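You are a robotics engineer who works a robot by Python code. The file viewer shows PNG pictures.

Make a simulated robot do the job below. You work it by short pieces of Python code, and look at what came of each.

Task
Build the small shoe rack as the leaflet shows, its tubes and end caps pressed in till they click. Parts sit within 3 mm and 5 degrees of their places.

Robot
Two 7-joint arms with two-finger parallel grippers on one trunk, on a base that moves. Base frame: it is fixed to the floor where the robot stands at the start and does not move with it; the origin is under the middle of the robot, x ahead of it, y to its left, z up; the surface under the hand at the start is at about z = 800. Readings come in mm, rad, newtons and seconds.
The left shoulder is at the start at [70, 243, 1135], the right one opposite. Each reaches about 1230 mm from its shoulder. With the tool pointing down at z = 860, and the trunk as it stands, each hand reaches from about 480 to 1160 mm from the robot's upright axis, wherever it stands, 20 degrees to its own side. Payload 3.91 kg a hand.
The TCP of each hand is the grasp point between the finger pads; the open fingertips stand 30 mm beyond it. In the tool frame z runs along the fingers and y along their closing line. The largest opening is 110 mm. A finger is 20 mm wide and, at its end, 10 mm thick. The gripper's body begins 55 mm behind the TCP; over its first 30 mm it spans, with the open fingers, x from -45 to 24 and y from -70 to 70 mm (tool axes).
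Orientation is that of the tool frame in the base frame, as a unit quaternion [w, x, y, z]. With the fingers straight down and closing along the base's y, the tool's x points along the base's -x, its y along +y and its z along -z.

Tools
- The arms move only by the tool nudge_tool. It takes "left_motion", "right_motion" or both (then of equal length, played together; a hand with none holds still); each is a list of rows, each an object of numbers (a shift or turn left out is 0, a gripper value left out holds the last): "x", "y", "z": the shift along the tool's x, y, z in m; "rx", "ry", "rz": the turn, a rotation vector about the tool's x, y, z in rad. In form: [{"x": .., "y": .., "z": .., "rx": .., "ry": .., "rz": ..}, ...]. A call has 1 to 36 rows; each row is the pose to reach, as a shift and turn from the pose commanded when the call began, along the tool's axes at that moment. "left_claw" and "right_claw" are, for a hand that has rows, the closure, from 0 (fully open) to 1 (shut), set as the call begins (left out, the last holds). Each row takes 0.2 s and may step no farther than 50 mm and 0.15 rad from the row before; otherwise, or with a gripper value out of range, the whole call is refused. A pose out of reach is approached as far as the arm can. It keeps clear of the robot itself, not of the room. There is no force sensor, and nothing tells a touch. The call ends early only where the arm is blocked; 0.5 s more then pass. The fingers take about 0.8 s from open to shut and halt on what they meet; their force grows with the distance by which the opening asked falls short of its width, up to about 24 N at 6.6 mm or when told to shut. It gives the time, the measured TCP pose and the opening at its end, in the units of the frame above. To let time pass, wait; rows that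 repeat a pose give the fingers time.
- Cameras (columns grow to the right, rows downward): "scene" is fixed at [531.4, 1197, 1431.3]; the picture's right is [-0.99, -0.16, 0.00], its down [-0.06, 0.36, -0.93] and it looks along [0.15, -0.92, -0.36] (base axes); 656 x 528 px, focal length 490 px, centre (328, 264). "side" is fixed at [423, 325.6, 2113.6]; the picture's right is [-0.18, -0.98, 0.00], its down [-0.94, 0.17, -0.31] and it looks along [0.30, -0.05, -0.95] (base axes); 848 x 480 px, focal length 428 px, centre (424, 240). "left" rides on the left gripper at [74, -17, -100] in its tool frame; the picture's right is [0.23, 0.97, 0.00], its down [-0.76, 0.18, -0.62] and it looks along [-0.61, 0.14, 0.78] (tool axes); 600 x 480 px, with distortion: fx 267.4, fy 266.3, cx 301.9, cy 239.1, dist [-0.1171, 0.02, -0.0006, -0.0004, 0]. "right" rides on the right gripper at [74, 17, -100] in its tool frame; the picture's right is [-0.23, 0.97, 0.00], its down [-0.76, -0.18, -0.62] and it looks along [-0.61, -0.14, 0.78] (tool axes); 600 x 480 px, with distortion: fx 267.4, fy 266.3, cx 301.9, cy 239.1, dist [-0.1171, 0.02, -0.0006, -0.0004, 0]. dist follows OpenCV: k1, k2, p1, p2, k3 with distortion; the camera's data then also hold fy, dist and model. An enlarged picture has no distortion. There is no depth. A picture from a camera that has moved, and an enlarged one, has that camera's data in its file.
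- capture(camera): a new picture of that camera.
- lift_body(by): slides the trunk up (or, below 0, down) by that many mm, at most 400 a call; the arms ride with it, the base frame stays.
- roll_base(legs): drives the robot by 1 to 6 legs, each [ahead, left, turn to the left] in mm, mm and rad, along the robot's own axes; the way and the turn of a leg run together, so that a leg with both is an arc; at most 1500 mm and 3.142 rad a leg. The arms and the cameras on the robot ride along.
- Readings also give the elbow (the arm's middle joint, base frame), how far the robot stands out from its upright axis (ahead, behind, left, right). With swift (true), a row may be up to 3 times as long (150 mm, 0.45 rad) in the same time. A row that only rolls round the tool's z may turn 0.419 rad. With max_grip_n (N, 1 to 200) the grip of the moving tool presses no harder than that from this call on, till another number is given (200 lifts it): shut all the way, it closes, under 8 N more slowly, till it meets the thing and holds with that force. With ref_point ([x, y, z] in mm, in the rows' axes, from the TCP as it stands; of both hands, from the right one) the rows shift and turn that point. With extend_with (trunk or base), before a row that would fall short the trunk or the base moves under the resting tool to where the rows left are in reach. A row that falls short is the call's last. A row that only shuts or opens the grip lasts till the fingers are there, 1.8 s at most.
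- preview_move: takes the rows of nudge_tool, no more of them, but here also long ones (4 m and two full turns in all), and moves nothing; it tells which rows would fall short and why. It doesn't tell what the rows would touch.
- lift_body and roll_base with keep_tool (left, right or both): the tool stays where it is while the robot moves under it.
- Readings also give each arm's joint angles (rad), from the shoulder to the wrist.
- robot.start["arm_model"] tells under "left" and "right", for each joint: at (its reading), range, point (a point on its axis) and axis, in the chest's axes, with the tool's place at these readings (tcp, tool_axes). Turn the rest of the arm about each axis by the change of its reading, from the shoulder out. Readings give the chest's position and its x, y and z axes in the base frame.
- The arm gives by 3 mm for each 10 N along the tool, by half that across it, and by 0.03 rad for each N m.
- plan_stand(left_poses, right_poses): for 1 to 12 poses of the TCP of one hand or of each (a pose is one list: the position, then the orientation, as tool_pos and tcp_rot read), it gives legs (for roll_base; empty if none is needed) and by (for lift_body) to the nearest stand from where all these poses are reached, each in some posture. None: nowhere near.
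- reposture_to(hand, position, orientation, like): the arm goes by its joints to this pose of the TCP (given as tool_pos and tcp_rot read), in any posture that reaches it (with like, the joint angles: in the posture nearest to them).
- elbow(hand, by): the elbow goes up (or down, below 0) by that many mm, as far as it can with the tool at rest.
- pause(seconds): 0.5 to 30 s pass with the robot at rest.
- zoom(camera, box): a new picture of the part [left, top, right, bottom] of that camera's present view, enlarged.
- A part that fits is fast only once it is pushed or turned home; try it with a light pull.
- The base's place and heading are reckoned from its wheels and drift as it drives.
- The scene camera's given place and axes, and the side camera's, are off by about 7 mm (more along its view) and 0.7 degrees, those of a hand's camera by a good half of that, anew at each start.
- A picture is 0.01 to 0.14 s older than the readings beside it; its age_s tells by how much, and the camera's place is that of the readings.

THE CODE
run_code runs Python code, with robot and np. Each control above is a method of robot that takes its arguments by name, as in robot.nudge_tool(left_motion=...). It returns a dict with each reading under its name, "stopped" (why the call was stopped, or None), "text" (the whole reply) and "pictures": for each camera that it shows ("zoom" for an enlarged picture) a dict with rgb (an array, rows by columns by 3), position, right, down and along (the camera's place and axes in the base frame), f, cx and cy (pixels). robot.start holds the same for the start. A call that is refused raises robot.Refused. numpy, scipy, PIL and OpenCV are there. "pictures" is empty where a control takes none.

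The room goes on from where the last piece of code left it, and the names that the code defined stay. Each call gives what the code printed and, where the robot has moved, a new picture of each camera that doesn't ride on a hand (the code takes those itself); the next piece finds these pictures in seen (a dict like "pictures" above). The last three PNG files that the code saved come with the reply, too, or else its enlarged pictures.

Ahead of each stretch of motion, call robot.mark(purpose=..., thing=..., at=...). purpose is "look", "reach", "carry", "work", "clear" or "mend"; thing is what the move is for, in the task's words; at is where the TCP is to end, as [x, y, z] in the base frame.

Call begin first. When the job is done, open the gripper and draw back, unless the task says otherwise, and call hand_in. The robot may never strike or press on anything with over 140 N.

Request:
begin()

```text
The code runs in /workdir/runs/start0.
time: 0.0
left_tool_pos: [459.6, 605.1, 1143.6]
left_tcp_rot: [-0.001, 0.0, 1.0, 0.0]
left_opening: 109.9
left_joint angles: [-0.99, 1.442, 1.492, 2.15, 1.791, -2.019, 0.503]
left_elbow: [44.8, 782.1, 1115.9]
right_tool_pos: [674.5, 102.5, 1166.7]
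right_tcp_rot: [-0.001, 0.001, 1.0, -0.001]
right_opening: 110.0
right_joint angles: [1.691, 0.311, -1.279, 1.761, -1.395, 1.866, -1.649]
right_elbow: [591.3, -376.3, 1207.8]
trunk travel left (down, up): [-580.0, 360.0]
robot x, y, heading: [1.4, 3.4, -0.003]
stands out: [722.0, 270.0, 869.0, 448.0]
chest position: [7.3, 4.9, 1134.3]
chest axes: [[1.0, 0.0, -0.0074], [0.0, 1.0, -0.0044], [0.0074, 0.0044, 1.0]]
at 0 s; pictures: scene, side
```

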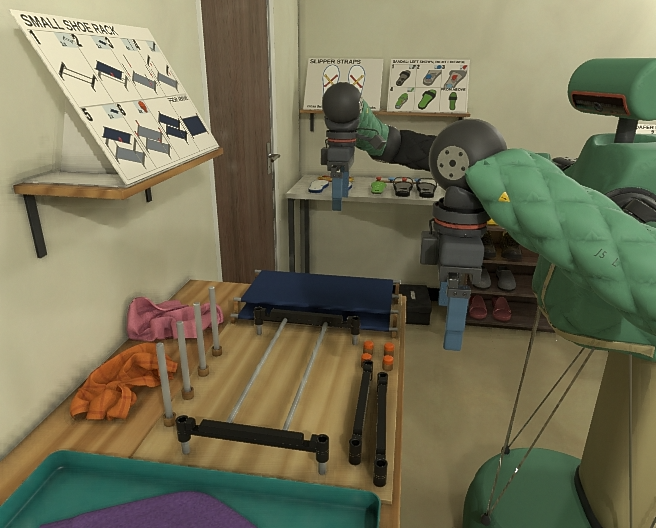

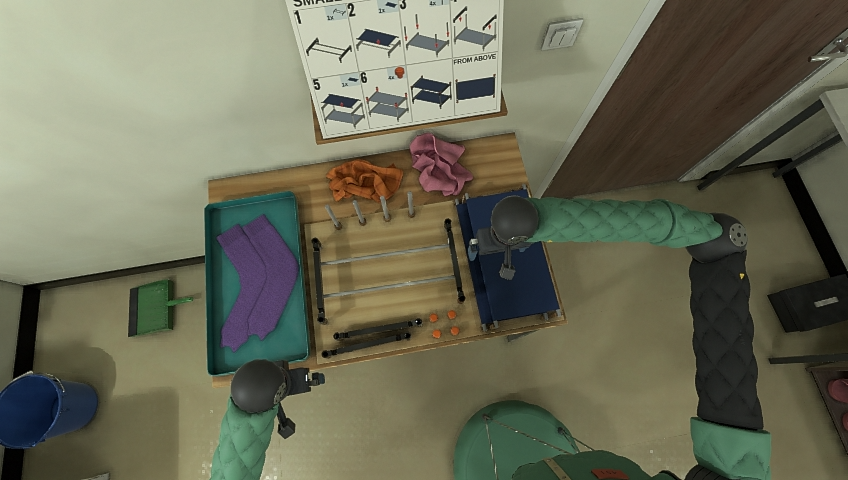

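```python
from PIL import Image
import json
print(robot.start.keys())
print(robot.start["arm_model"])
def save(p,name):
    Image.fromarray(p['rgb']).save(name)
z=robot.zoom(camera="side",box=[280,0,520,140]); p=z['pictures']['zoom']; print(p['rgb'].shape,p.keys()); save(p,'z1.png')
z=robot.zoom(camera="scene",box=[0,0,230,200]); save(z['pictures']['zoom'],'z2.png')
z=robot.zoom(camera="side",box=[295,180,575,375]); save(z['pictures']['zoom'],'z3.png')
```

```text
dict_keys(['stopped', 'text', 'time', 'left_tool_pos', 'left_tcp_rot', 'left_opening', 'left_joint angles', 'left_elbow', 'right_tool_pos', 'right_tcp_rot', 'right_opening', 'right_joint angles', 'right_elbow', 'trunk travel left (down, up)', 'robot x, y, heading', 'stands out', 'chest position', 'chest axes', 'pictures', 'arm_model'])
{'left': {'at': [-0.99047, 1.44164, 1.49243, 2.15025, 1.79036, -2.01987, 0.50248], 'range': [[-1.15192, 2.96706], [-0.40143, 2.56563], [-2.56563, 2.56563], [0.03491, 2.51327], [-2.86234, 2.86234], [-2.00713, 2.00713], [-3.00197, 3.00197]], 'point': [[61.6, 150.8, 1.9], [61.6, 237.5, 2.2], [44.2, 398.4, -8.6], [35.8, 778.6, -16.0], [175.2, 742.1, 62.2], [441.2, 593.6, 212.1], [441.9, 594.1, 157.1]], 'axis': [[0.0, -1.0, -0.0044], [0.5545, 0.0037, -0.8322], [0.1072, -0.992, 0.067], [0.4882, -0.0062, -0.8727], [-0.7834, 0.4375, -0.4414], [-0.4816, -0.8763, -0.0137], [-0.0138, -0.0081, 0.9999]], 'slides': [False, False, False, False, False, False, False], 'tcp': [443.8, 595.2, 22.1], 'tool_axes': [[-0.9999, 0.0002, -0.0138], [0.0001, 1.0, 0.0081], [0.0138, 0.0081, -0.9999]]}, 'right': {'at': [1.6914, 0.31119, -1.2788, 1.76051, -1.39522, 1.86541, -1.64881], 'range': [[-1.15192, 2.96706], [-0.40143, 2.56563], [-2.56563, 2.56563], [0.03491, 2.51327], [-2.86234, 2.86234], [-2.00713, 2.00713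], [-3.00197, 3.00197]], 'point': [[61.6, -160.9, 0.5], [61.7, -247.5, 0.1], [214.8, -297.3, 19.6], [581.7, -379.6, 77.2], [629.3, -232.4, 131.5], [653.6, 90.7, 232.8], [654.3, 91.1, 177.8]], 'axis': [[0.0, -1.0, -0.0044], [0.1276, 0.0044, -0.9918], [0.9442, -0.3067, 0.1201], [-0.2096, -0.2781, 0.9374], [0.0715, 0.9518, 0.2984], [-0.9968, 0.079, -0.0132], [0.0138, 0.0074, -0.9999]], 'slides': [False, False, False, False, False, False, False], 'tcp': [656.2, 92.1, 42.8], 'tool_axes': [[-0.9999, 0.001, -0.0138], [0.0009, 1.0, 0.0074], [0.0138, 0.0074, -0.9999]]}}
(480, 848, 3) dict_keys(['position', 'right', 'down', 'along', 'f', 'cx', 'cy', 'age_s', 'rgb'])
at 0 s; pictures: z1.png, z2.png, z3.png
```

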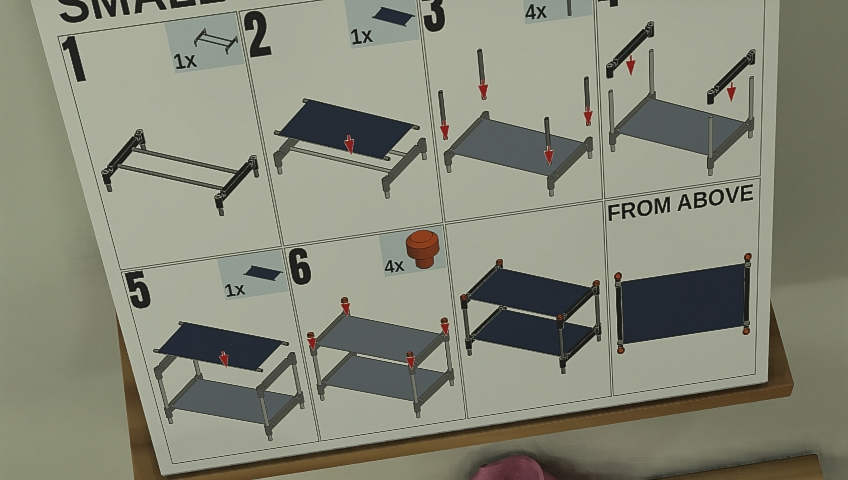

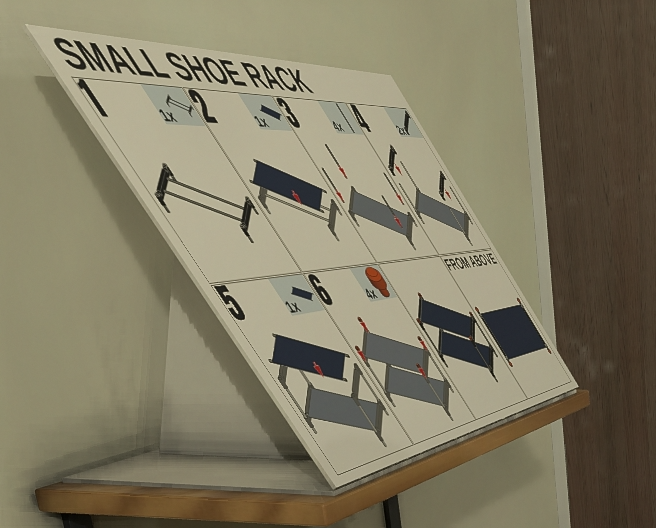

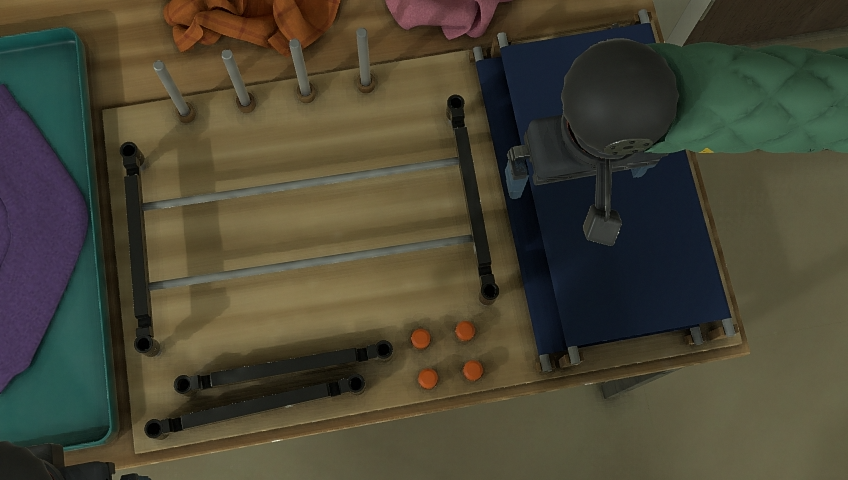

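```python
def Z(cam,box,name):
    z=robot.zoom(camera=cam,box=box); p=z['pictures']['zoom']; save(p,name); return p
Z("side",[295,5,405,70],'z1.png')
Z("side",[395,0,505,62],'z2.png')
Z("side",[305,65,415,135],'z3.png')
```

```text
at 0 s; pictures: z1.png, z2.png, z3.png
```

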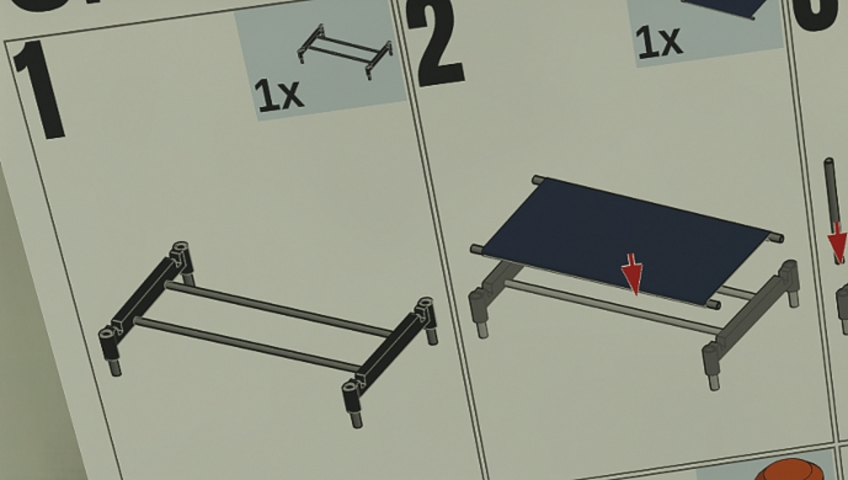

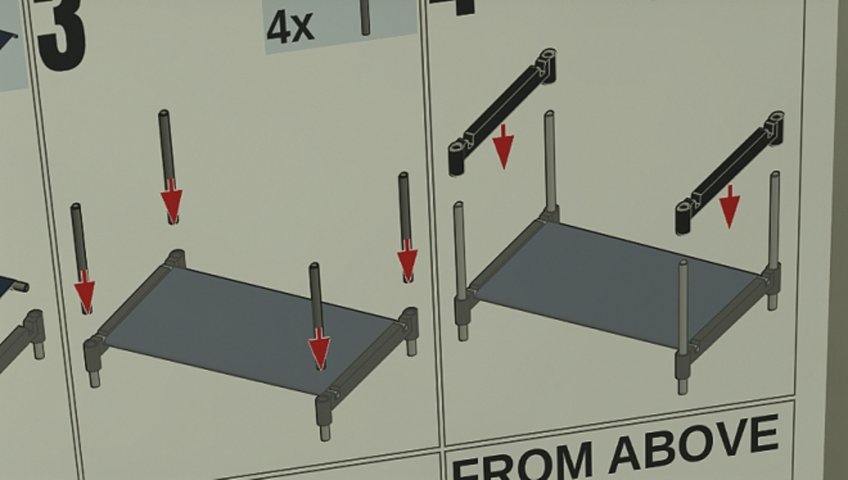

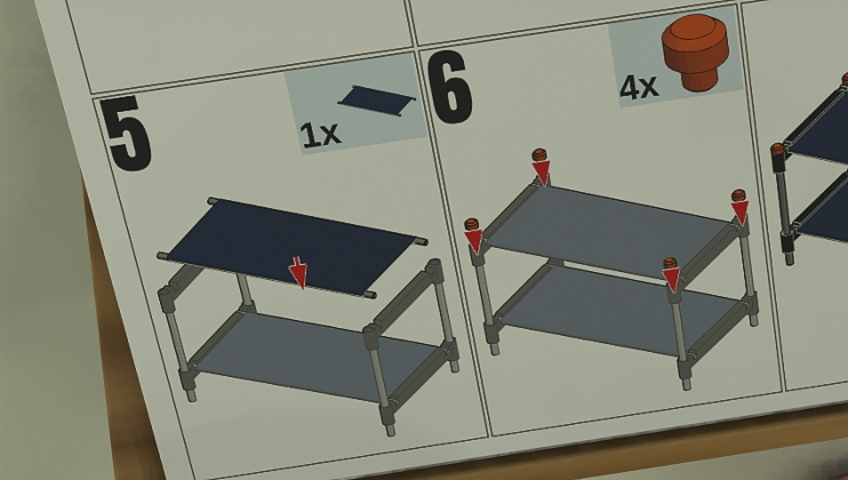

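```python
Z("side",[400,50,510,125],'z1.png')
Z("scene",[150,260,420,500],'z2.png')
Z("scene",[225,255,410,375],'z3.png')
```

```text
at 0 s; pictures: z1.png, z2.png, z3.png
```

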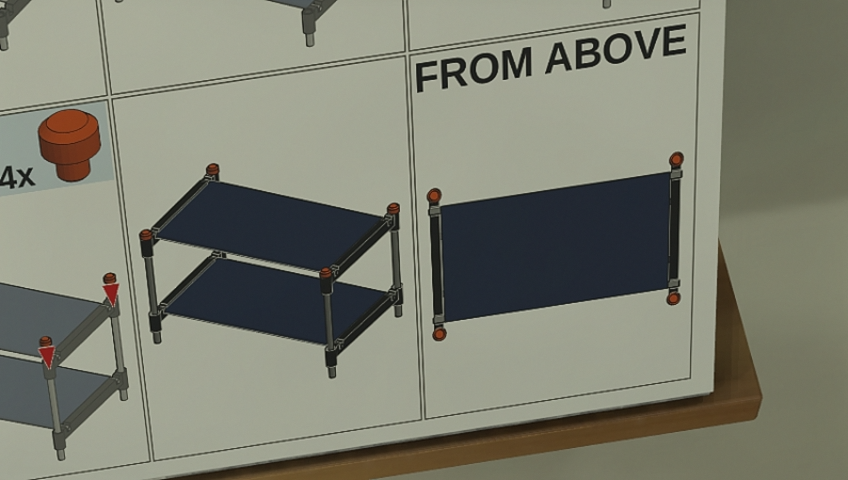

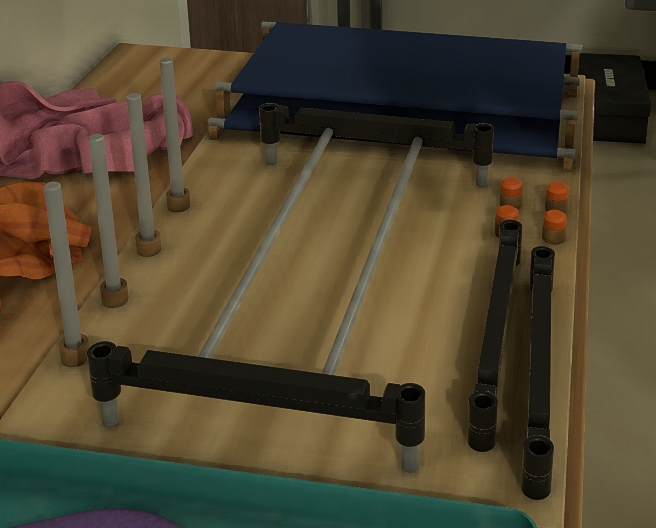

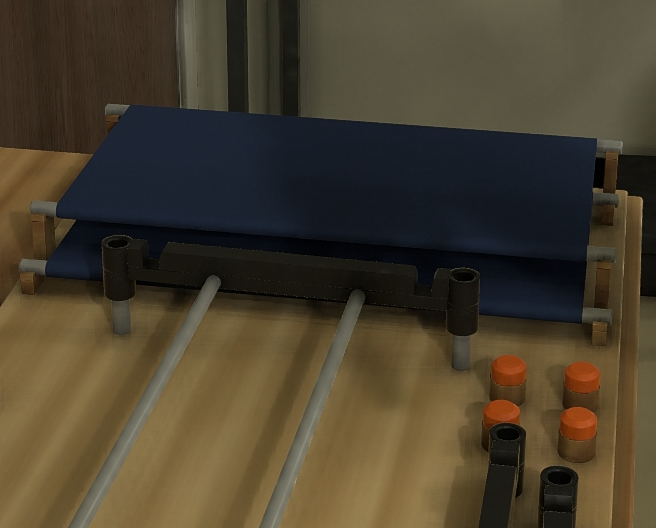

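```python
r=robot.capture(camera="right"); pr=r['pictures']['right']; save(pr,'z1.png')
print({k:v for k,v in pr.items() if k!='rgb'})
r=robot.capture(camera="left"); pl=r['pictures']['left']; save(pl,'z2.png')
print({k:v for k,v in pl.items() if k!='rgb'})
for c in ['scene','side']:
    print({k:v for k,v in robot.start['pictures'][c].items() if k!='rgb'})
print(r['text'])
```

```text
{'position': array([ 601. ,  119.8, 1265.5]), 'right': array([ 0.2277,  0.9737, -0.0013]), 'down': array([ 0.7613, -0.1772,  0.6237]), 'along': array([ 0.6071, -0.1431, -0.7817]), 'f': 267.4, 'cx': 301.9, 'cy': 239.1, 'fy': 266.3, 'dist': array([-0.1171,  0.02  , -0.0006, -0.0004,  0.    ]), 'model': 'radial', 'age_s': 0.048}
{'position': array([ 387.1,  589.1, 1246. ]), 'right': array([-0.2275,  0.9738, -0.0014]), 'down': array([0.7618, 0.1789, 0.6225]), 'along': array([ 0.6065,  0.1405, -0.7825]), 'f': 267.4, 'cx': 301.9, 'cy': 239.1, 'fy': 266.3, 'dist': array([-0.1171,  0.02  , -0.0006, -0.0004,  0.    ]), 'model': 'radial', 'age_s': 0.035}
{'position': array([ 531.4, 1197. , 1431.3]), 'right': array([-0.9878, -0.1558,  0.    ]), 'down': array([-0.0565,  0.358 , -0.932 ]), 'along': array([ 0.1452, -0.9206, -0.3624]), 'f': 490.2, 'cx': 328.0, 'cy': 264.0, 'age_s': 0.055}
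{'position': array([ 423. ,  325.6, 2113.6]), 'right': array([-0.1754, -0.9845,  0.    ]), 'down': array([-0.9371,  0.1669, -0.3067]), 'along': array([ 0.3019, -0.0538, -0.9518]), 'f': 427.5, 'cx': 424.0, 'cy': 240.0, 'age_s': 0.027}
taken
at 0 s; pictures: z1.png, z2.png
```

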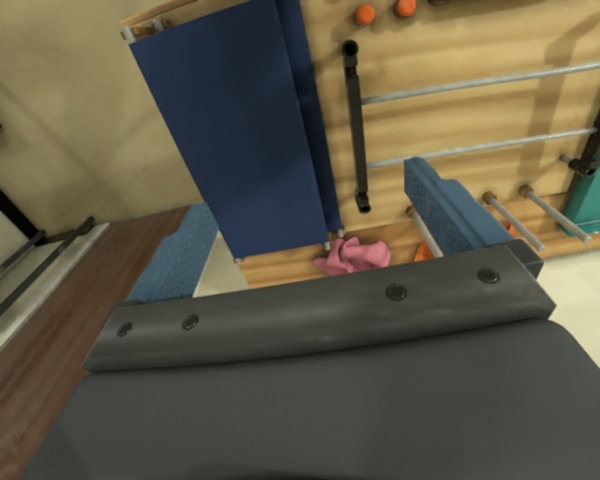

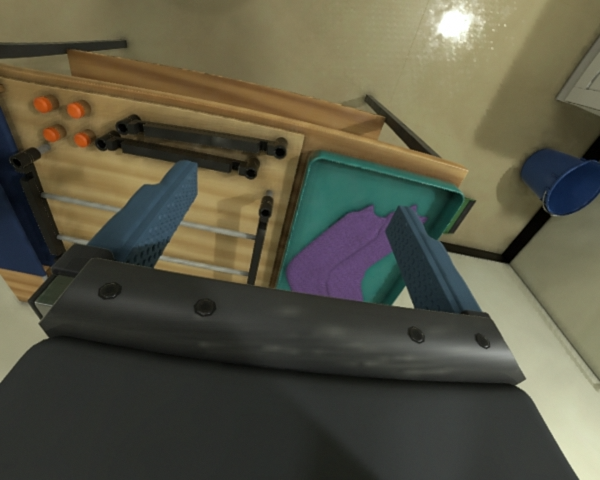

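```python
import cv2
from scipy.spatial.transform import Rotation as Rot
from scipy.optimize import least_squares
np.set_printoptions(precision=2,suppress=True,linewidth=160)
P={}
P['s1']=Z("side",[300,280,400,370],'z1.png')
P['s2']=Z("side",[390,280,490,360],'z2.png')
P['s3']=Z("side",[305,185,425,260],'z3.png')
for k in P: print({a:v for a,v in P[k].items() if a!='rgb'},P[k]['rgb'].shape)
```

```text
{'position': array([ 423. ,  325.6, 2113.6]), 'right': array([-0.18, -0.98,  0.  ]), 'down': array([-0.94,  0.17, -0.31]), 'along': array([ 0.3 , -0.05, -0.95]), 'f': 2280.0, 'cx': 818.7, 'cy': -213.3, 'age_s': 0.027} (480, 848, 3)
{'position': array([ 423. ,  325.6, 2113.6]), 'right': array([-0.18, -0.98,  0.  ]), 'down': array([-0.94,  0.17, -0.31]), 'along': array([ 0.3 , -0.05, -0.95]), 'f': 2565.0, 'cx': 328.0, 'cy': -240.0, 'age_s': 0.027} (480, 848, 3)
{'position': array([ 423. ,  325.6, 2113.6]), 'right': array([-0.18, -0.98,  0.  ]), 'down': array([-0.94,  0.17, -0.31]), 'along': array([ 0.3 , -0.05, -0.95]), 'f': 2736.0, 'cx': 801.6, 'cy': 352.0, 'age_s': 0.027} (480, 848, 3)
at 0 s; pictures: z1.png, z2.png, z3.png
```

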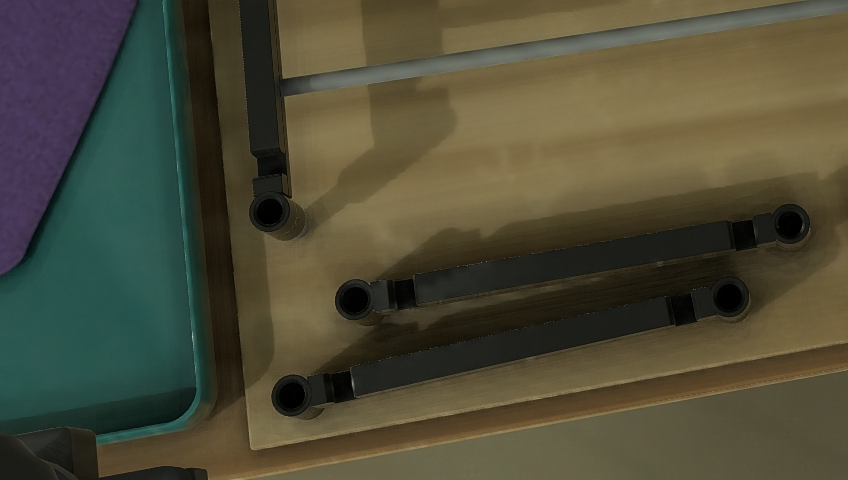

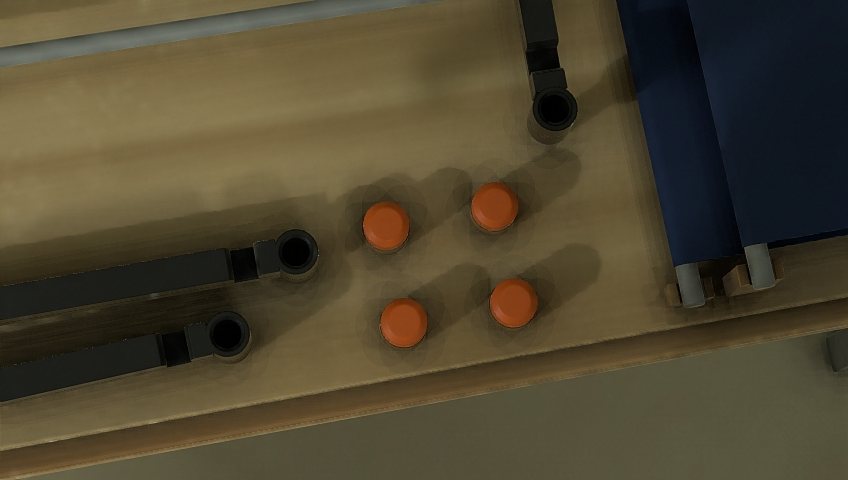

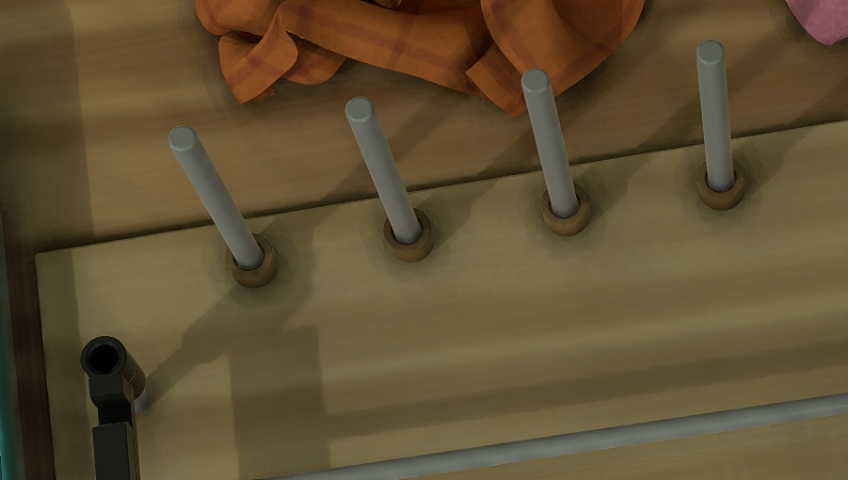

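```python
P['s4']=Z("side",[425,180,545,260],'z1.png')
P['s5']=Z("side",[465,265,575,345],'z2.png')
P['c1']=Z("scene",[300,405,410,495],'z3.png')
```

```text
at 0 s; pictures: z1.png, z2.png, z3.png
```

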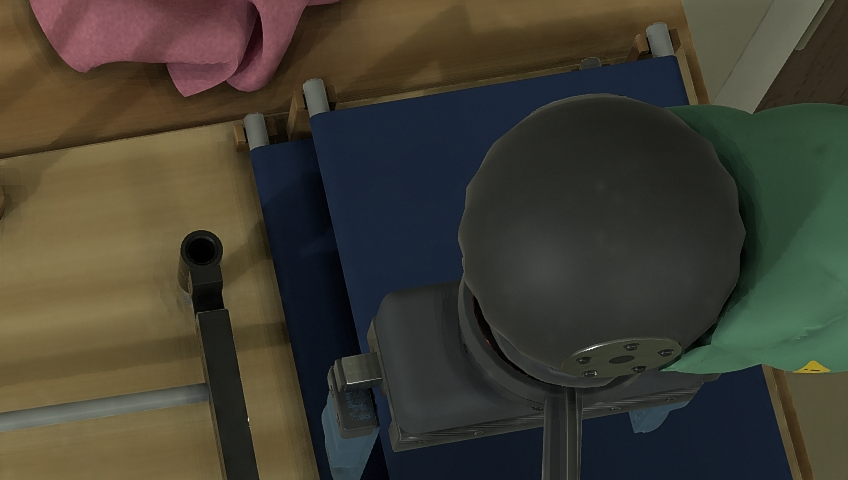

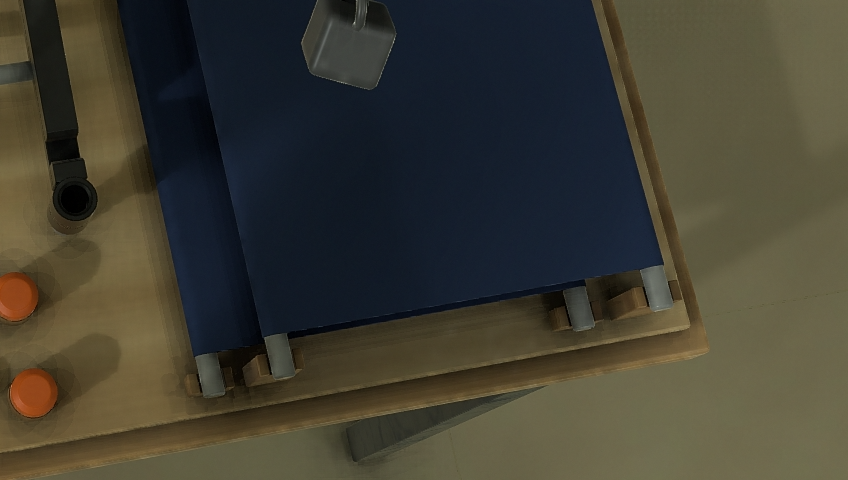

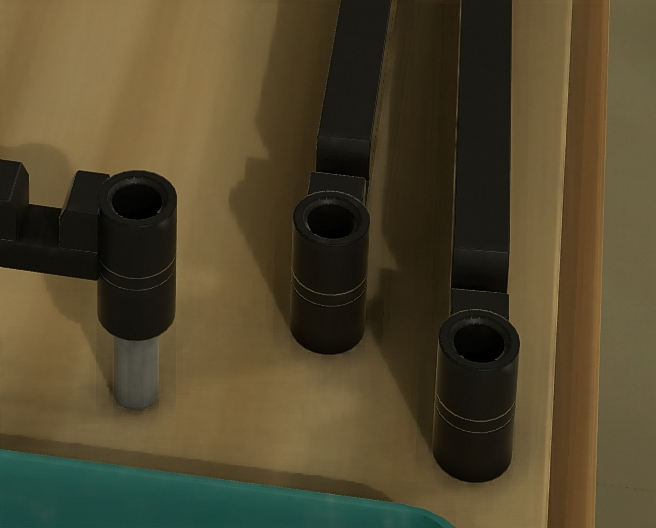

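```python
P['c2']=Z("scene",[140,380,250,468],'z1.png')
P['c3']=Z("scene",[320,290,430,378],'z2.png')
P['c4']=Z("scene",[140,275,280,385],'z3.png')
```

```text
at 0 s; pictures: z1.png, z2.png, z3.png
```

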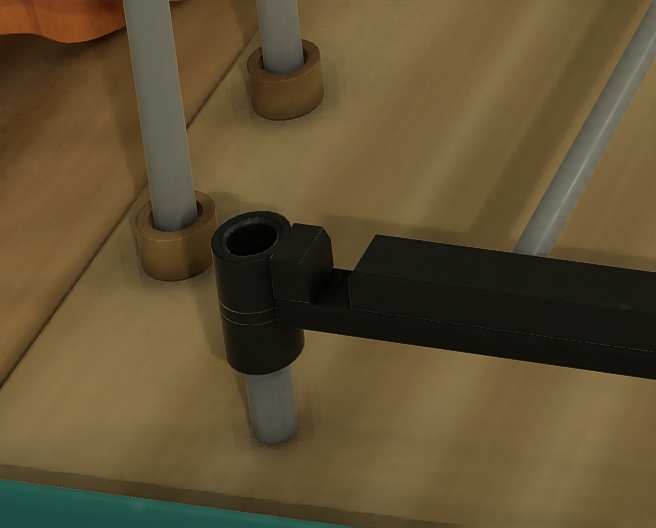

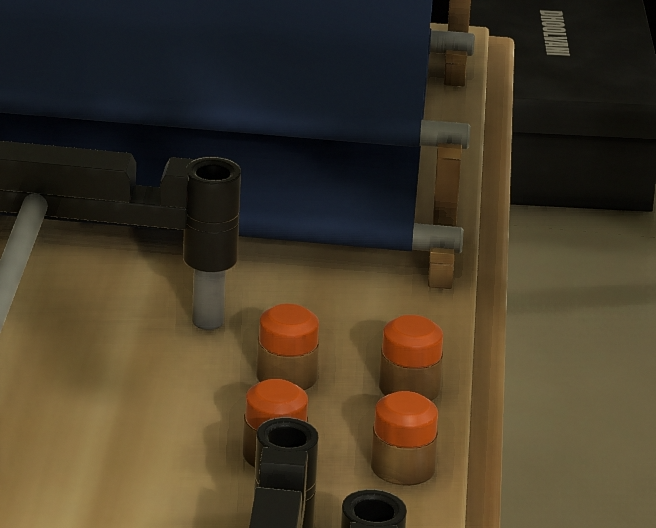

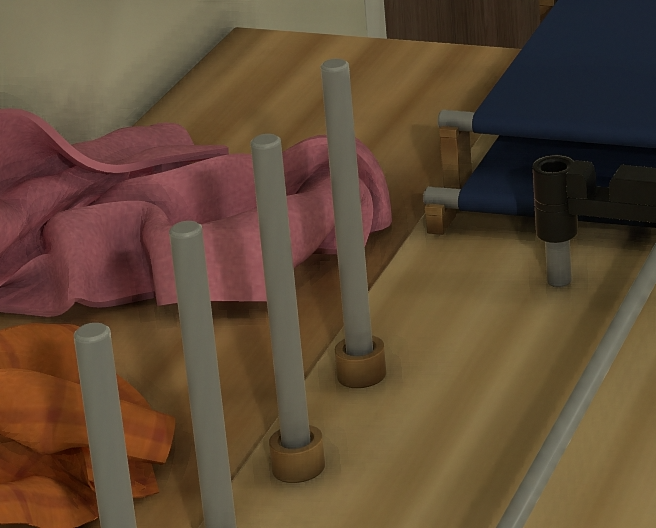

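```python
P['r1']=Z("right",[300,0,450,120],'z1.png')
P['r2']=Z("right",[300,140,600,290],'z2.png')
P['l1']=Z("left",[0,70,310,240],'z3.png')
for k in ['r1','r2','l1']: print({a:v for a,v in P[k].items() if a!='rgb'},P[k]['rgb'].shape)
```

```text
{'position': array([ 601. ,  119.8, 1265.5]), 'right': array([ 0.23,  0.97, -0.  ]), 'down': array([ 0.76, -0.18,  0.62]), 'along': array([ 0.61, -0.14, -0.78]), 'f': 839.0, 'cx': 36.3, 'cy': 862.8, 'age_s': 0.048} (479, 600, 3)
{'position': array([ 601. ,  119.8, 1265.5]), 'right': array([ 0.23,  0.97, -0.  ]), 'down': array([ 0.76, -0.18,  0.62]), 'along': array([ 0.61, -0.14, -0.78]), 'f': 453.8, 'cx': 3.1, 'cy': 287.5, 'age_s': 0.048} (479, 600, 3)
{'position': array([ 387.1,  589.1, 1246. ]), 'right': array([-0.23,  0.97, -0.  ]), 'down': array([0.76, 0.18, 0.62]), 'along': array([ 0.61,  0.14, -0.78]), 'f': 434.4, 'cx': 585.9, 'cy': 402.7, 'age_s': 0.035} (479, 600, 3)
at 0 s; pictures: z1.png, z2.png, z3.png
```

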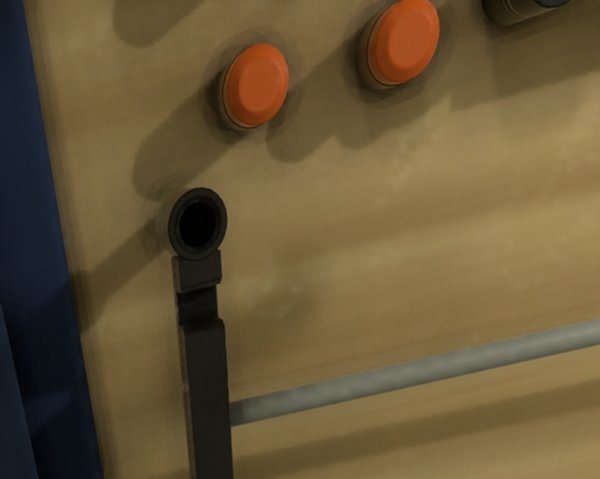

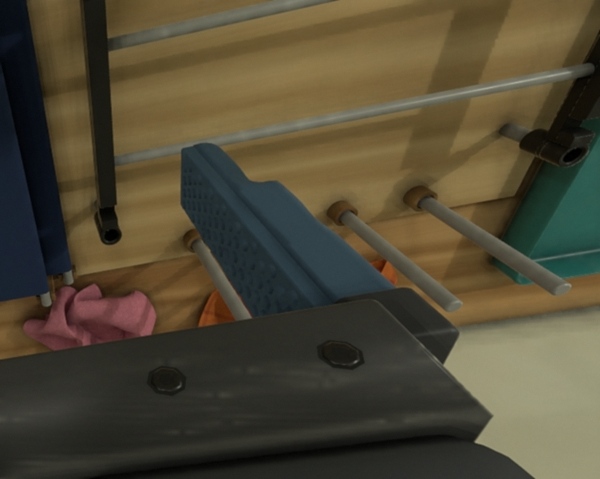

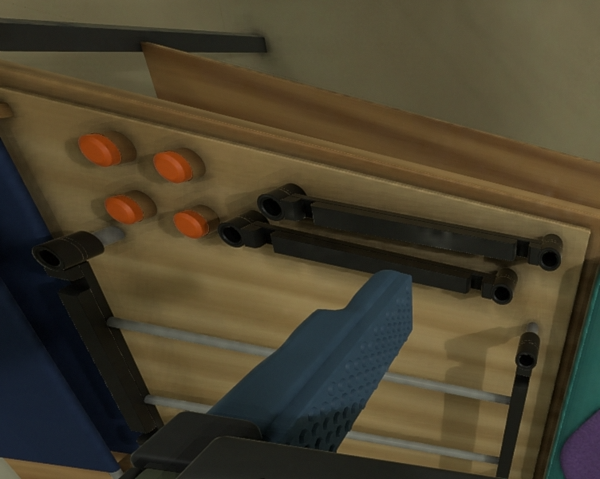

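```python
def camof(p):
    return dict(pos=np.array(p['position'],float),R=np.array([p['right'],p['down'],p['along']],float),f=p['f'],cx=p['cx'],cy=p['cy'],fy=p.get('fy',p['f']),dist=p.get('dist',None))
def orth(R):
    u,s,vt=np.linalg.svd(R); return u@vt
# correction: 3 rot (camera frame), 3 trans (camera frame)
def corr_cam(p,c):
    R=orth(np.array([p['right'],p['down'],p['along']],float))
    pos=np.array(p['position'],float)+R.T@c[3:6]
    R2=Rot.from_rotvec(c[:3]).as_matrix()@R
    return pos,R2
def proj(p,X,c):
    pos,R=corr_cam(p,c)
    Y=(np.atleast_2d(X)-pos)@R.T
    x=Y[:,0]/Y[:,2]; y=Y[:,1]/Y[:,2]
    d=p.get('dist',None)
    if d is not None:
        r2=x*x+y*y; k=1+d[0]*r2+d[1]*r2*r2+d[4]*r2**3
        x,y=x*k+2*d[2]*x*y+d[3]*(r2+2*x*x), y*k+d[2]*(r2+2*y*y)+2*d[3]*x*y
    uv=np.stack([p['f']*x+p['cx'],p.get('fy',p['f'])*y+p['cy']],1)
    return uv if np.ndim(X)>1 else uv[0]
def ray(p,uv,c):
    pos,R=corr_cam(p,c)
    d=p.get('dist',None)
    if d is not None:
        K=np.array([[p['f'],0,p['cx']],[0,p['fy'],p['cy']],[0,0,1.]])
        x,y=cv2.undistortPointsIter(np.array([[uv]],float),K,np.array(d),None,None,(3,100,1e-9))[0,0]
    else:
        x=(uv[0]-p['cx'])/p['f']; y=(uv[1]-p['cy'])/p['f']
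    v=R.T@np.array([x,y,1.]); return pos,v/np.linalg.norm(v)
camname={'s':'side','c':'scene','r':'right','l':'left'}
OBS=[]
def add(k,**pts):
    for n,uv in pts.items(): OBS.append((k,n,np.array(uv,float)))
add('s1',BNL=(269,212),AL=(355,299),AR=(791,223),BL=(291,395),BR=(731,297))
add('s2',AR=(296,251),BR=(229,333),BNR=(554,107),C1=(386,225),C2=(494,206),C3=(403,322),C4=(513,302))
add('s3',BFL=(103,357),T1=(181,138),T2=(359,109),T3=(535,81),T4=(710,52))
add('s4',BFR=(201,248))
add('s5',BNR=(75,199))
add('c1',BNL=(138,195),AL=(331,216),BL=(479,338))
add('c2',BFL=(252,235))
add('c3',BNR=(214,170),AR=(288,433),BR=(374,506),C2=(289,315),C4=(412,327),C1=(277,390),C3=(406,403))
add('c4',BFR=(553,165),T4=(335,64),T3=(266,140),T2=(187,228),T1=(93,330))
add('r1',BNR=(198,222),C2=(259,83),C1=(406,37))
add('r2',BFR=(111,235),BFL=(574,155),T1=(563,289),T2=(455,306))
add('l1',BNR=(46,257),AR=(231,235),BR=(270,207),AL=(503,294),BL=(551,260),BNL=(526,359),C4=(95,150),C3=(169,167),C2=(121,209),C1=(189,224))
CORR={c:np.zeros(6) for c in camname.values()}
def tri(rays):
    A=np.zeros((3,3));b=np.zeros(3)
    for o,v in rays:
        M=np.eye(3)-np.outer(v,v);A+=M;b+=M@o
    return np.linalg.solve(A,b)
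def bundle(verbose=True):
    names=sorted({n for _,n,_ in OBS}); cams=list(CORR)
    X0=[tri([ray(P[k],uv,CORR[camname[k[0]]]) for k,n2,uv in OBS if n2==n]) for n in names]
    def res(x):
        C={c:x[6*i:6*i+6] for i,c in enumerate(cams)}; X=x[24:].reshape(-1,3)
        r=[]
        for k,n,uv in OBS:
            r+=list((proj(P[k],X[names.index(n)],C[camname[k[0]]])-uv)/1.0)
        for c in cams:
            s=1 if c in('side','scene') else 0.55
            r+=list(C[c][:3]/(np.radians(0.7)*s/1.7))+list(C[c][3:]/(np.array([4,4,7])*s))
        return np.array(r)
    s=least_squares(res,np.concatenate([CORR[c] for c in cams]+X0),x_scale='jac')
    X=s.x[24:].reshape(-1,3)
    for i,c in enumerate(cams): CORR[c]=s.x[6*i:6*i+6]; print(c,np.degrees(CORR[c][:3]),CORR[c][3:])
    print('rms',np.sqrt(np.mean(s.fun[:2*len(OBS)]**2)))
    for i,(k,n,uv) in enumerate(OBS):
        if np.abs(s.fun[2*i:2*i+2]).max()>1.2: print(k,n,s.fun[2*i:2*i+2])
    return dict(zip(names,X))
W=bundle()
for n in W: print(n,W[n])
for a,b in [('BNL','BNR'),('BFL','BFR'),('BNL','BFL'),('BNR','BFR'),('AL','AR'),('BL','BR')]:
    d=W[a]-W[b]; print(a,b,np.linalg.norm(d),np.degrees(np.arctan2(d[1],d[0])))
```

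```text
side [-0.14 -0.06 -0.11] [1.78 1.63 0.95]
scene [ 0.61 -0.18  0.22] [ 0.84  3.59 -1.77]
right [-0.08  0.05 -0.15] [ 0.45  1.7  -4.2 ]
left [-0.02 -0.08  0.1 ] [-0.45 -0.43  2.65]
rms 0.6305332389306858
s2 BNR [0.3 2.1]
c3 BNR [-1.04 -1.51]
c3 C1 [0.54 1.25]
l1 BNR [ 1.7  -0.51]
l1 AR [ 0.66 -1.23]
l1 BR [ 1.38 -1.02]
l1 C2 [-1.61  1.05]
l1 C1 [-2.12  0.7 ]
AL [582.15 550.73 848.23]
AR [580.09 310.64 849.14]
BFL [871.9  578.63 879.55]
BFR [861.05 169.9  881.08]
BL [538.   590.37 848.03]
BNL [632.08 585.   878.55]
BNR [621.1  176.42 880.42]
BR [547.33 349.35 848.37]
C1 [586.83 264.4  836.52]
C2 [586.71 210.33 836.66]
C3 [539.08 265.18 836.81]
C4 [539.04 210.4  836.48]
T1 [931.49 513.15 979.81]
T2 [931.08 433.31 979.9 ]
T3 [930.79 353.63 980.12]
T4 [930.53 273.82 980.51]
BNL BNR 408.7346339415919 88.4614210314044
BFL BFR 408.8703033583839 88.47966476468235
BNL BFL 239.91082178433683 178.47632777604622
BNR BFR 240.039838445404 178.44360573651312
AL AR 240.09715912772168 89.50730064887694
BL BR 241.1922525492648 92.21778684887421
at 0 s; pictures: none, as the robot has not moved
```

```python
def CC(k): return CORR[camname[k[0]]]
def onz(k,uv,z):
    o,v=ray(P[k],uv,CC(k)); return o+v*(z-o[2])/v[2]
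def onplane(k,uv,p0,n):
    o,v=ray(P[k],uv,CC(k)); return o+v*((np.array(p0)-o)@n)/(v@n)
def T2(*obs):
    rs=[ray(P[k],uv,CC(k)) for k,uv in obs]; X=tri(rs)
    e=[np.linalg.norm(np.cross(X-o,v)) for o,v in rs]; return X,np.round(e,2)
def mmpp(k,X):
    pos,R=corr_cam(P[k],CC(k)); return ((X-pos)@R[2])/P[k]['f']
print('socket OD',mmpp('c1',W['BNL'])*(177-99), mmpp('c1',W['BL'])*(520-439),'ID',mmpp('c1',W['BL'])*(504-456),'chamfer',mmpp('c1',W['BL'])*(510-449))
print('tube d',mmpp('c4',W['T1'])*(111-75),mmpp('s3',W['T3'])*27)
print('cap d',mmpp('c3',W['C3'])*(438-375))
# vertical measures: plane facing camera through axis
def zat(k,uv,X):
    o,v=ray(P[k],uv,CC(k)); n=np.array([v[0],v[1],0]); return onplane(k,uv,X,n)
print('BL bottom centre',zat('c1',(473,452),W['BL']),'lines',zat('c1',(476,394),W['BL']),zat('c1',(476,405),W['BL']))
print('BNL socket bottom',zat('c1',(137,316),W['BNL']),'foot',zat('c1',(136,395),W['BNL']))
print('cup1',T2(('s3',(251,258)),('c2',(175,212))),'cup bottom',zat('c2',(179,258),W['T1']))
print('cup2',T2(('s3',(407,233)),('c2',(285,57))))
print('cup3',T2(('s3',(565,207)),('c4',(296,440))))
print('cup4',T2(('s3',(721,184)),('c4',(360,348))))
print('board corner',T2(('s5',(689,328)),('c3',(488,27))))
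print('cap bottom', zat('c3',(405,430),W['C3']), zat('c3',(404,464),W['C3']))
P['c5']=Z("scene",[370,270,420,335],'z1.png')
P['c6']=Z("scene",[220,260,290,325],'z2.png')
P['r3']=Z("right",[100,0,300,100],'z3.png')
```

```text
socket OD 21.240478416288923 21.864395161569565 ID 12.956678614263446 chamfer 16.465779072293127
tube d 13.37936388388836 12.137092528924958
cap d 23.250530658837338
BL bottom centre [537.77 590.36 807.68] lines [537.87 590.36 828.39] [537.69 590.36 824.52]
BNL socket bottom [632.39 585.06 836.36] foot [632.66 585.1  807.86]
cup1 (array([931.79, 511.95, 825.85]), array([1.62, 1.62])) cup bottom [933.05 514.07 810.22]
cup2 (array([930.33, 433.19, 827.27]), array([1.35, 1.35]))
cup3 (array([930.66, 353.2 , 825.72]), array([1.32, 1.32]))
cup4 (array([929.22, 273.96, 826.61]), array([1.88, 1.88]))
board corner (array([ 513.76, -123.12,  810.26]), array([0.16, 0.16]))
cap bottom [539.11 265.18 825.19] [538.74 265.18 810.39]
at 0 s; pictures: z1.png, z2.png, z3.png
```

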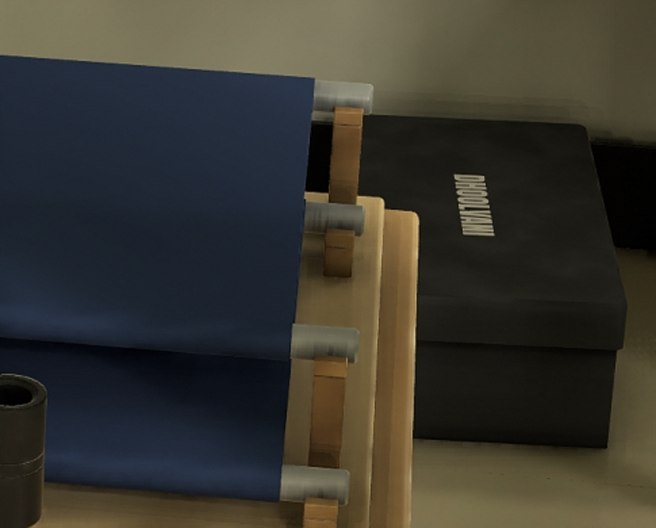

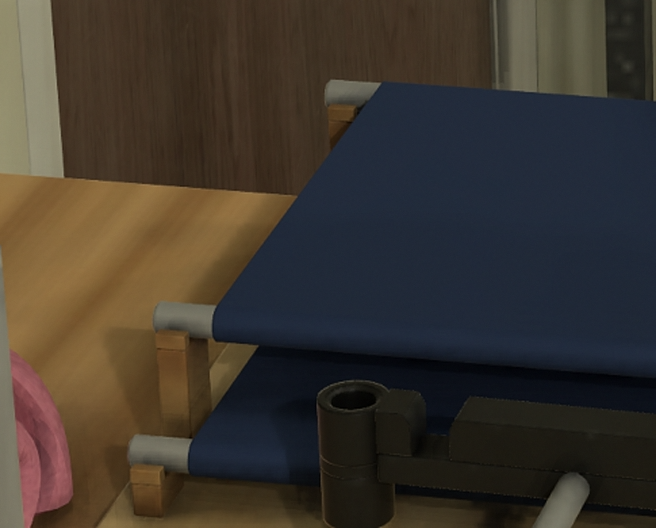

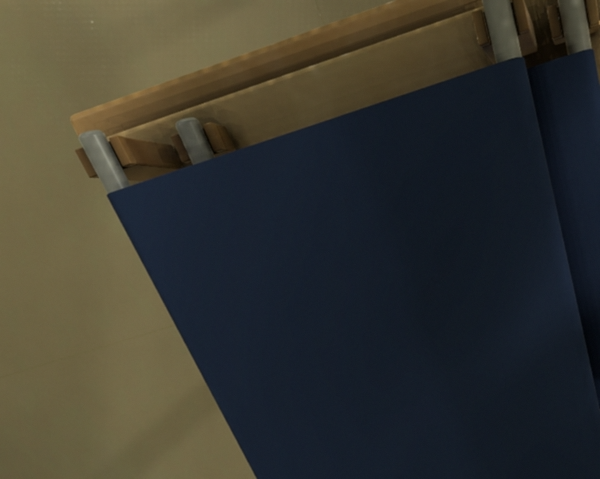

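```python
S={}
S['UNL']=T2(('s5',(283,374)),('c5',(358,345)))
S['UNR']=T2(('s5',(661,307)),('c5',(373,99)),('r3',(91,135)))
S['UFL']=T2(('s4',(313,84)),('c6',(155,317)))
S['UFR']=T2(('s4',(656,27)),('c6',(326,92)))
S['DNL']=T2(('s5',(214,394)),('c5',(349,486)))
S['DNR']=T2(('s5',(583,328)),('c5',(363,220)),('r3',(188,122)))
S['DFL']=T2(('s4',(254,117)),('c6',(129,449)))
for k in S: print(k,S[k])
print('DFR',onz('s4',(590,61),S['DFL'][0][2]))
print('rod d',mmpp('c5',S['UNL'][0])*34,mmpp('s5',S['UNL'][0])*24)
print('cloth',onz('s5',(275,335),872),onz('s5',(652,267),872),onz('s4',(319,113),872))
# notches
for uv in [(254,151),(281,148),(255,180),(287,176)]: print(uv,onz('s1',uv,879))
P['c7']=Z("scene",[300,420,340,460],'z1.png')
P['s6']=Z("side",[312,305,336,329],'z2.png')
P['c8']=Z("scene",[245,300,365,345],'z3.png')
```

```text
UNL (array([522.4 ,  92.61, 860.59]), array([1.11, 1.11]))
UNR (array([521.27, -95.3 , 861.02]), array([0.92, 1.08, 0.32]))
UFL (array([949.85,  91.12, 862.43]), array([1.23, 1.23]))
UFR (array([949.01, -95.86, 864.14]), array([1.14, 1.14]))
DNL (array([522.11, 122.16, 827.58]), array([0.65, 0.65]))
DNR (array([521.52, -65.1 , 828.07]), array([0.18, 0.39, 0.27]))
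DFL (array([950.44, 120.59, 829.69]), array([1.41, 1.41]))
DFR [948.9  -66.93 829.69]
rod d 10.467871487279279 11.544590964241088
cloth [541.22  94.2  872.  ] [540.62 -92.41 872.  ] [927.72  93.12 872.  ]
(254, 151) [666.02 589.72 879.  ]
(281, 148) [665.05 575.18 879.  ]
(255, 180) [650.35 590.78 879.  ]
(287, 176) [649.43 573.6  879.  ]
at 0 s; pictures: z1.png, z2.png, z3.png
```

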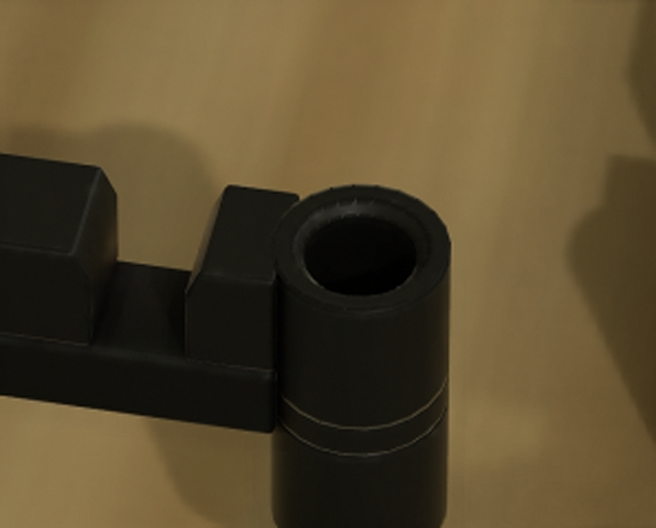

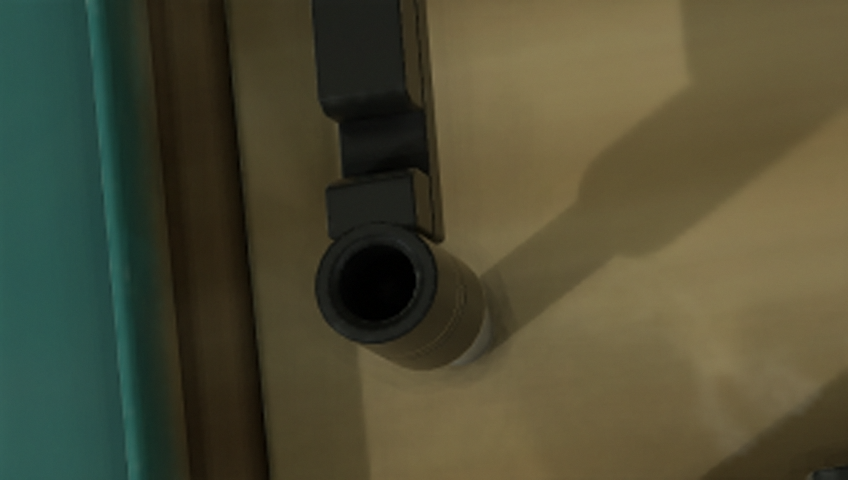

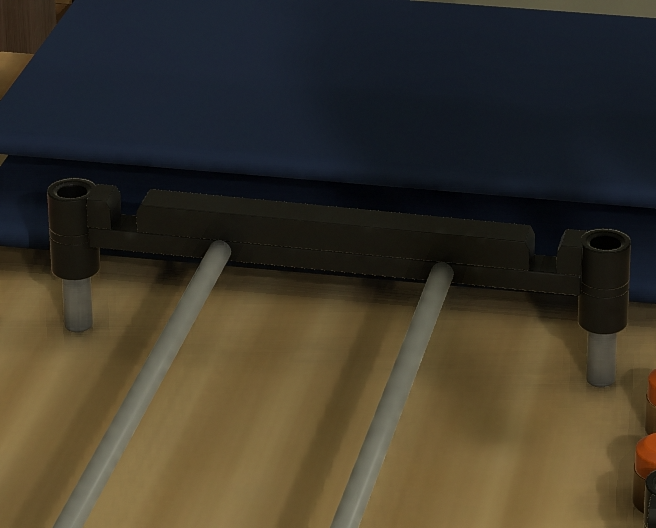

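```python
P['c9']=Z("scene",[400,190,520,360],'z1.png')
P['s7']=Z("side",[225,345,345,445],'z2.png')
P['c10']=Z("scene",[300,75,390,220],'z3.png')
print('leaflet shelf corners',T2(('c9',(0,0)),('s7',(0,0)))[0]*0)
P['s0']=robot.start['pictures']['side'];P['c0']=robot.start['pictures']['scene']
print(T2(('s0',(316,141)),('c0',(124,189))),T2(('s0',(508,111)),('c0',(223,149))))
print(T2(('s0',(324,138)),('c0',(127,185))))
print('table corner',onz('s5',(708,351),800),'near edge',onz('s2',(0,462),800),onz('s1',(230,478),800))
for uv in [(117,262),(186,270),(187,360),(93,342),(100,168),(228,185),(275,368),(272,430)]:
    print(uv,onplane('c7',uv,W['BNL']+[0,8 if uv[1]>330 else -8,0],[0,1,0])-W['BNL'])
```

```text
leaflet shelf corners [0. 0. 0.]
(array([ 978.5 ,  475.98, 1244.11]), array([1.03, 1.03])) (array([ 979.41,   19.45, 1240.24]), array([2.39, 2.39]))
(array([ 982.89,  457.06, 1245.88]), array([0.19, 0.19]))
table corner [ 501.48 -132.89  800.  ] near edge [510.83 472.11 800.  ] [504.4  638.14 800.  ]
(117, 262) [ 32.18  -8.   -14.76]
(186, 270) [ 23.5   -8.   -14.77]
(187, 360) [ 20.28   8.   -14.  ]
(93, 342) [ 31.88   8.   -12.91]
(100, 168) [34.12 -8.   -0.49]
(228, 185) [18.12 -8.   -0.89]
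(275, 368) [  9.45   8.   -13.65]
(272, 430) [  9.87   8.   -23.26]
at 0 s; pictures: z1.png, z2.png, z3.png
```

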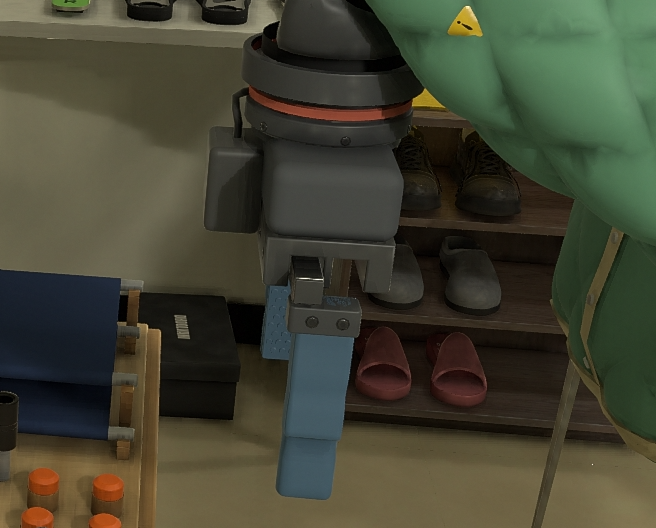

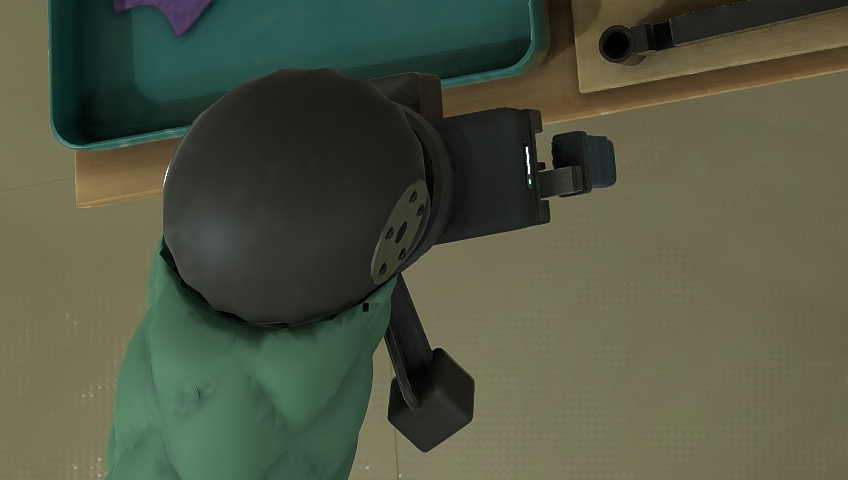

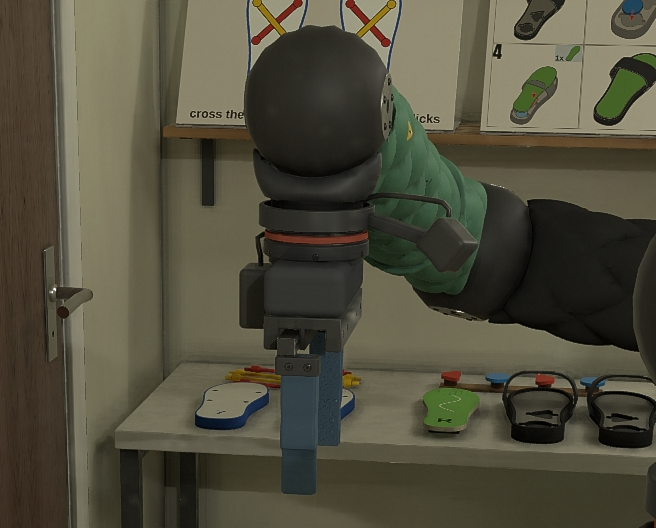

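```python
def q2R(q): return Rot.from_quat([q[1],q[2],q[3],q[0]]).as_matrix()
def R2q(R):
    x,y,z,w=Rot.from_matrix(R).as_quat(); return np.array([w,x,y,z])
st=robot.start
def pose(r,h): return np.array(r[h+'_tool_pos'],float),q2R(r[h+'_tcp_rot'])
pR,RR=pose(st,'right'); pL,RL=pose(st,'left')
P['r4']=Z("right",[390,140,560,276],'z1.png')
P['r5']=Z("right",[70,185,250,329],'z2.png')
for uv in [(246,100),(389,100),(318,26),(260,225),(370,228),(241,270),(241,299),(264,322),(281,493),(315,493),(281,449),(281,375),(277,356),(479,245),(445,272)]:
    X=onplane('c10',uv,pR,[0,1,0]); print(uv,RR.T@(X-pR))
for uv,z in [((615,160),30),((587,160),-35),((550,200),-55),((538,110),-80),((163,200),-190),((475,400),-100),((425,451),-100)]:
    X=onz('s7',uv,pL[2]-z); print('s7',uv,RL.T@(X-pL))
```

```text
(246, 100) [ -38.23   -0.31 -191.45]
(389, 100) [  46.73   -0.48 -192.5 ]
(318, 26) [   4.24   -0.47 -232.89]
(260, 225) [ -29.72   -0.18 -119.3 ]
(370, 228) [  37.35   -0.31 -119.04]
(241, 270) [-41.49  -0.1  -92.07]
(241, 299) [-41.53  -0.07 -74.42]
(264, 322) [-27.12  -0.07 -60.72]
(281, 493) [-15.83   0.13  48.09]
(315, 493) [ 6.14  0.08 47.08]
(281, 449) [-16.     0.07  19.25]
(281, 375) [-16.28  -0.02 -28.06]
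(277, 356) [-18.87  -0.04 -39.88]
(479, 245) [ 103.06   -0.43 -110.6 ]
(445, 272) [ 83.41  -0.36 -94.15]
s7 (615, 160) [ -2.13 -64.61  30.  ]
s7 (587, 160) [ -1.53 -66.77 -35.  ]
s7 (550, 200) [ 12.58 -54.38 -54.97]
s7 (538, 110) [-22.83 -59.12 -80.05]
s7 (163, 200) [  -8.01   48.8  -190.02]
s7 (475, 400) [ 82.31 -29.65 -99.84]
s7 (425, 451) [ 97.02  -9.06 -99.81]
at 0 s; pictures: z1.png, z2.png
```

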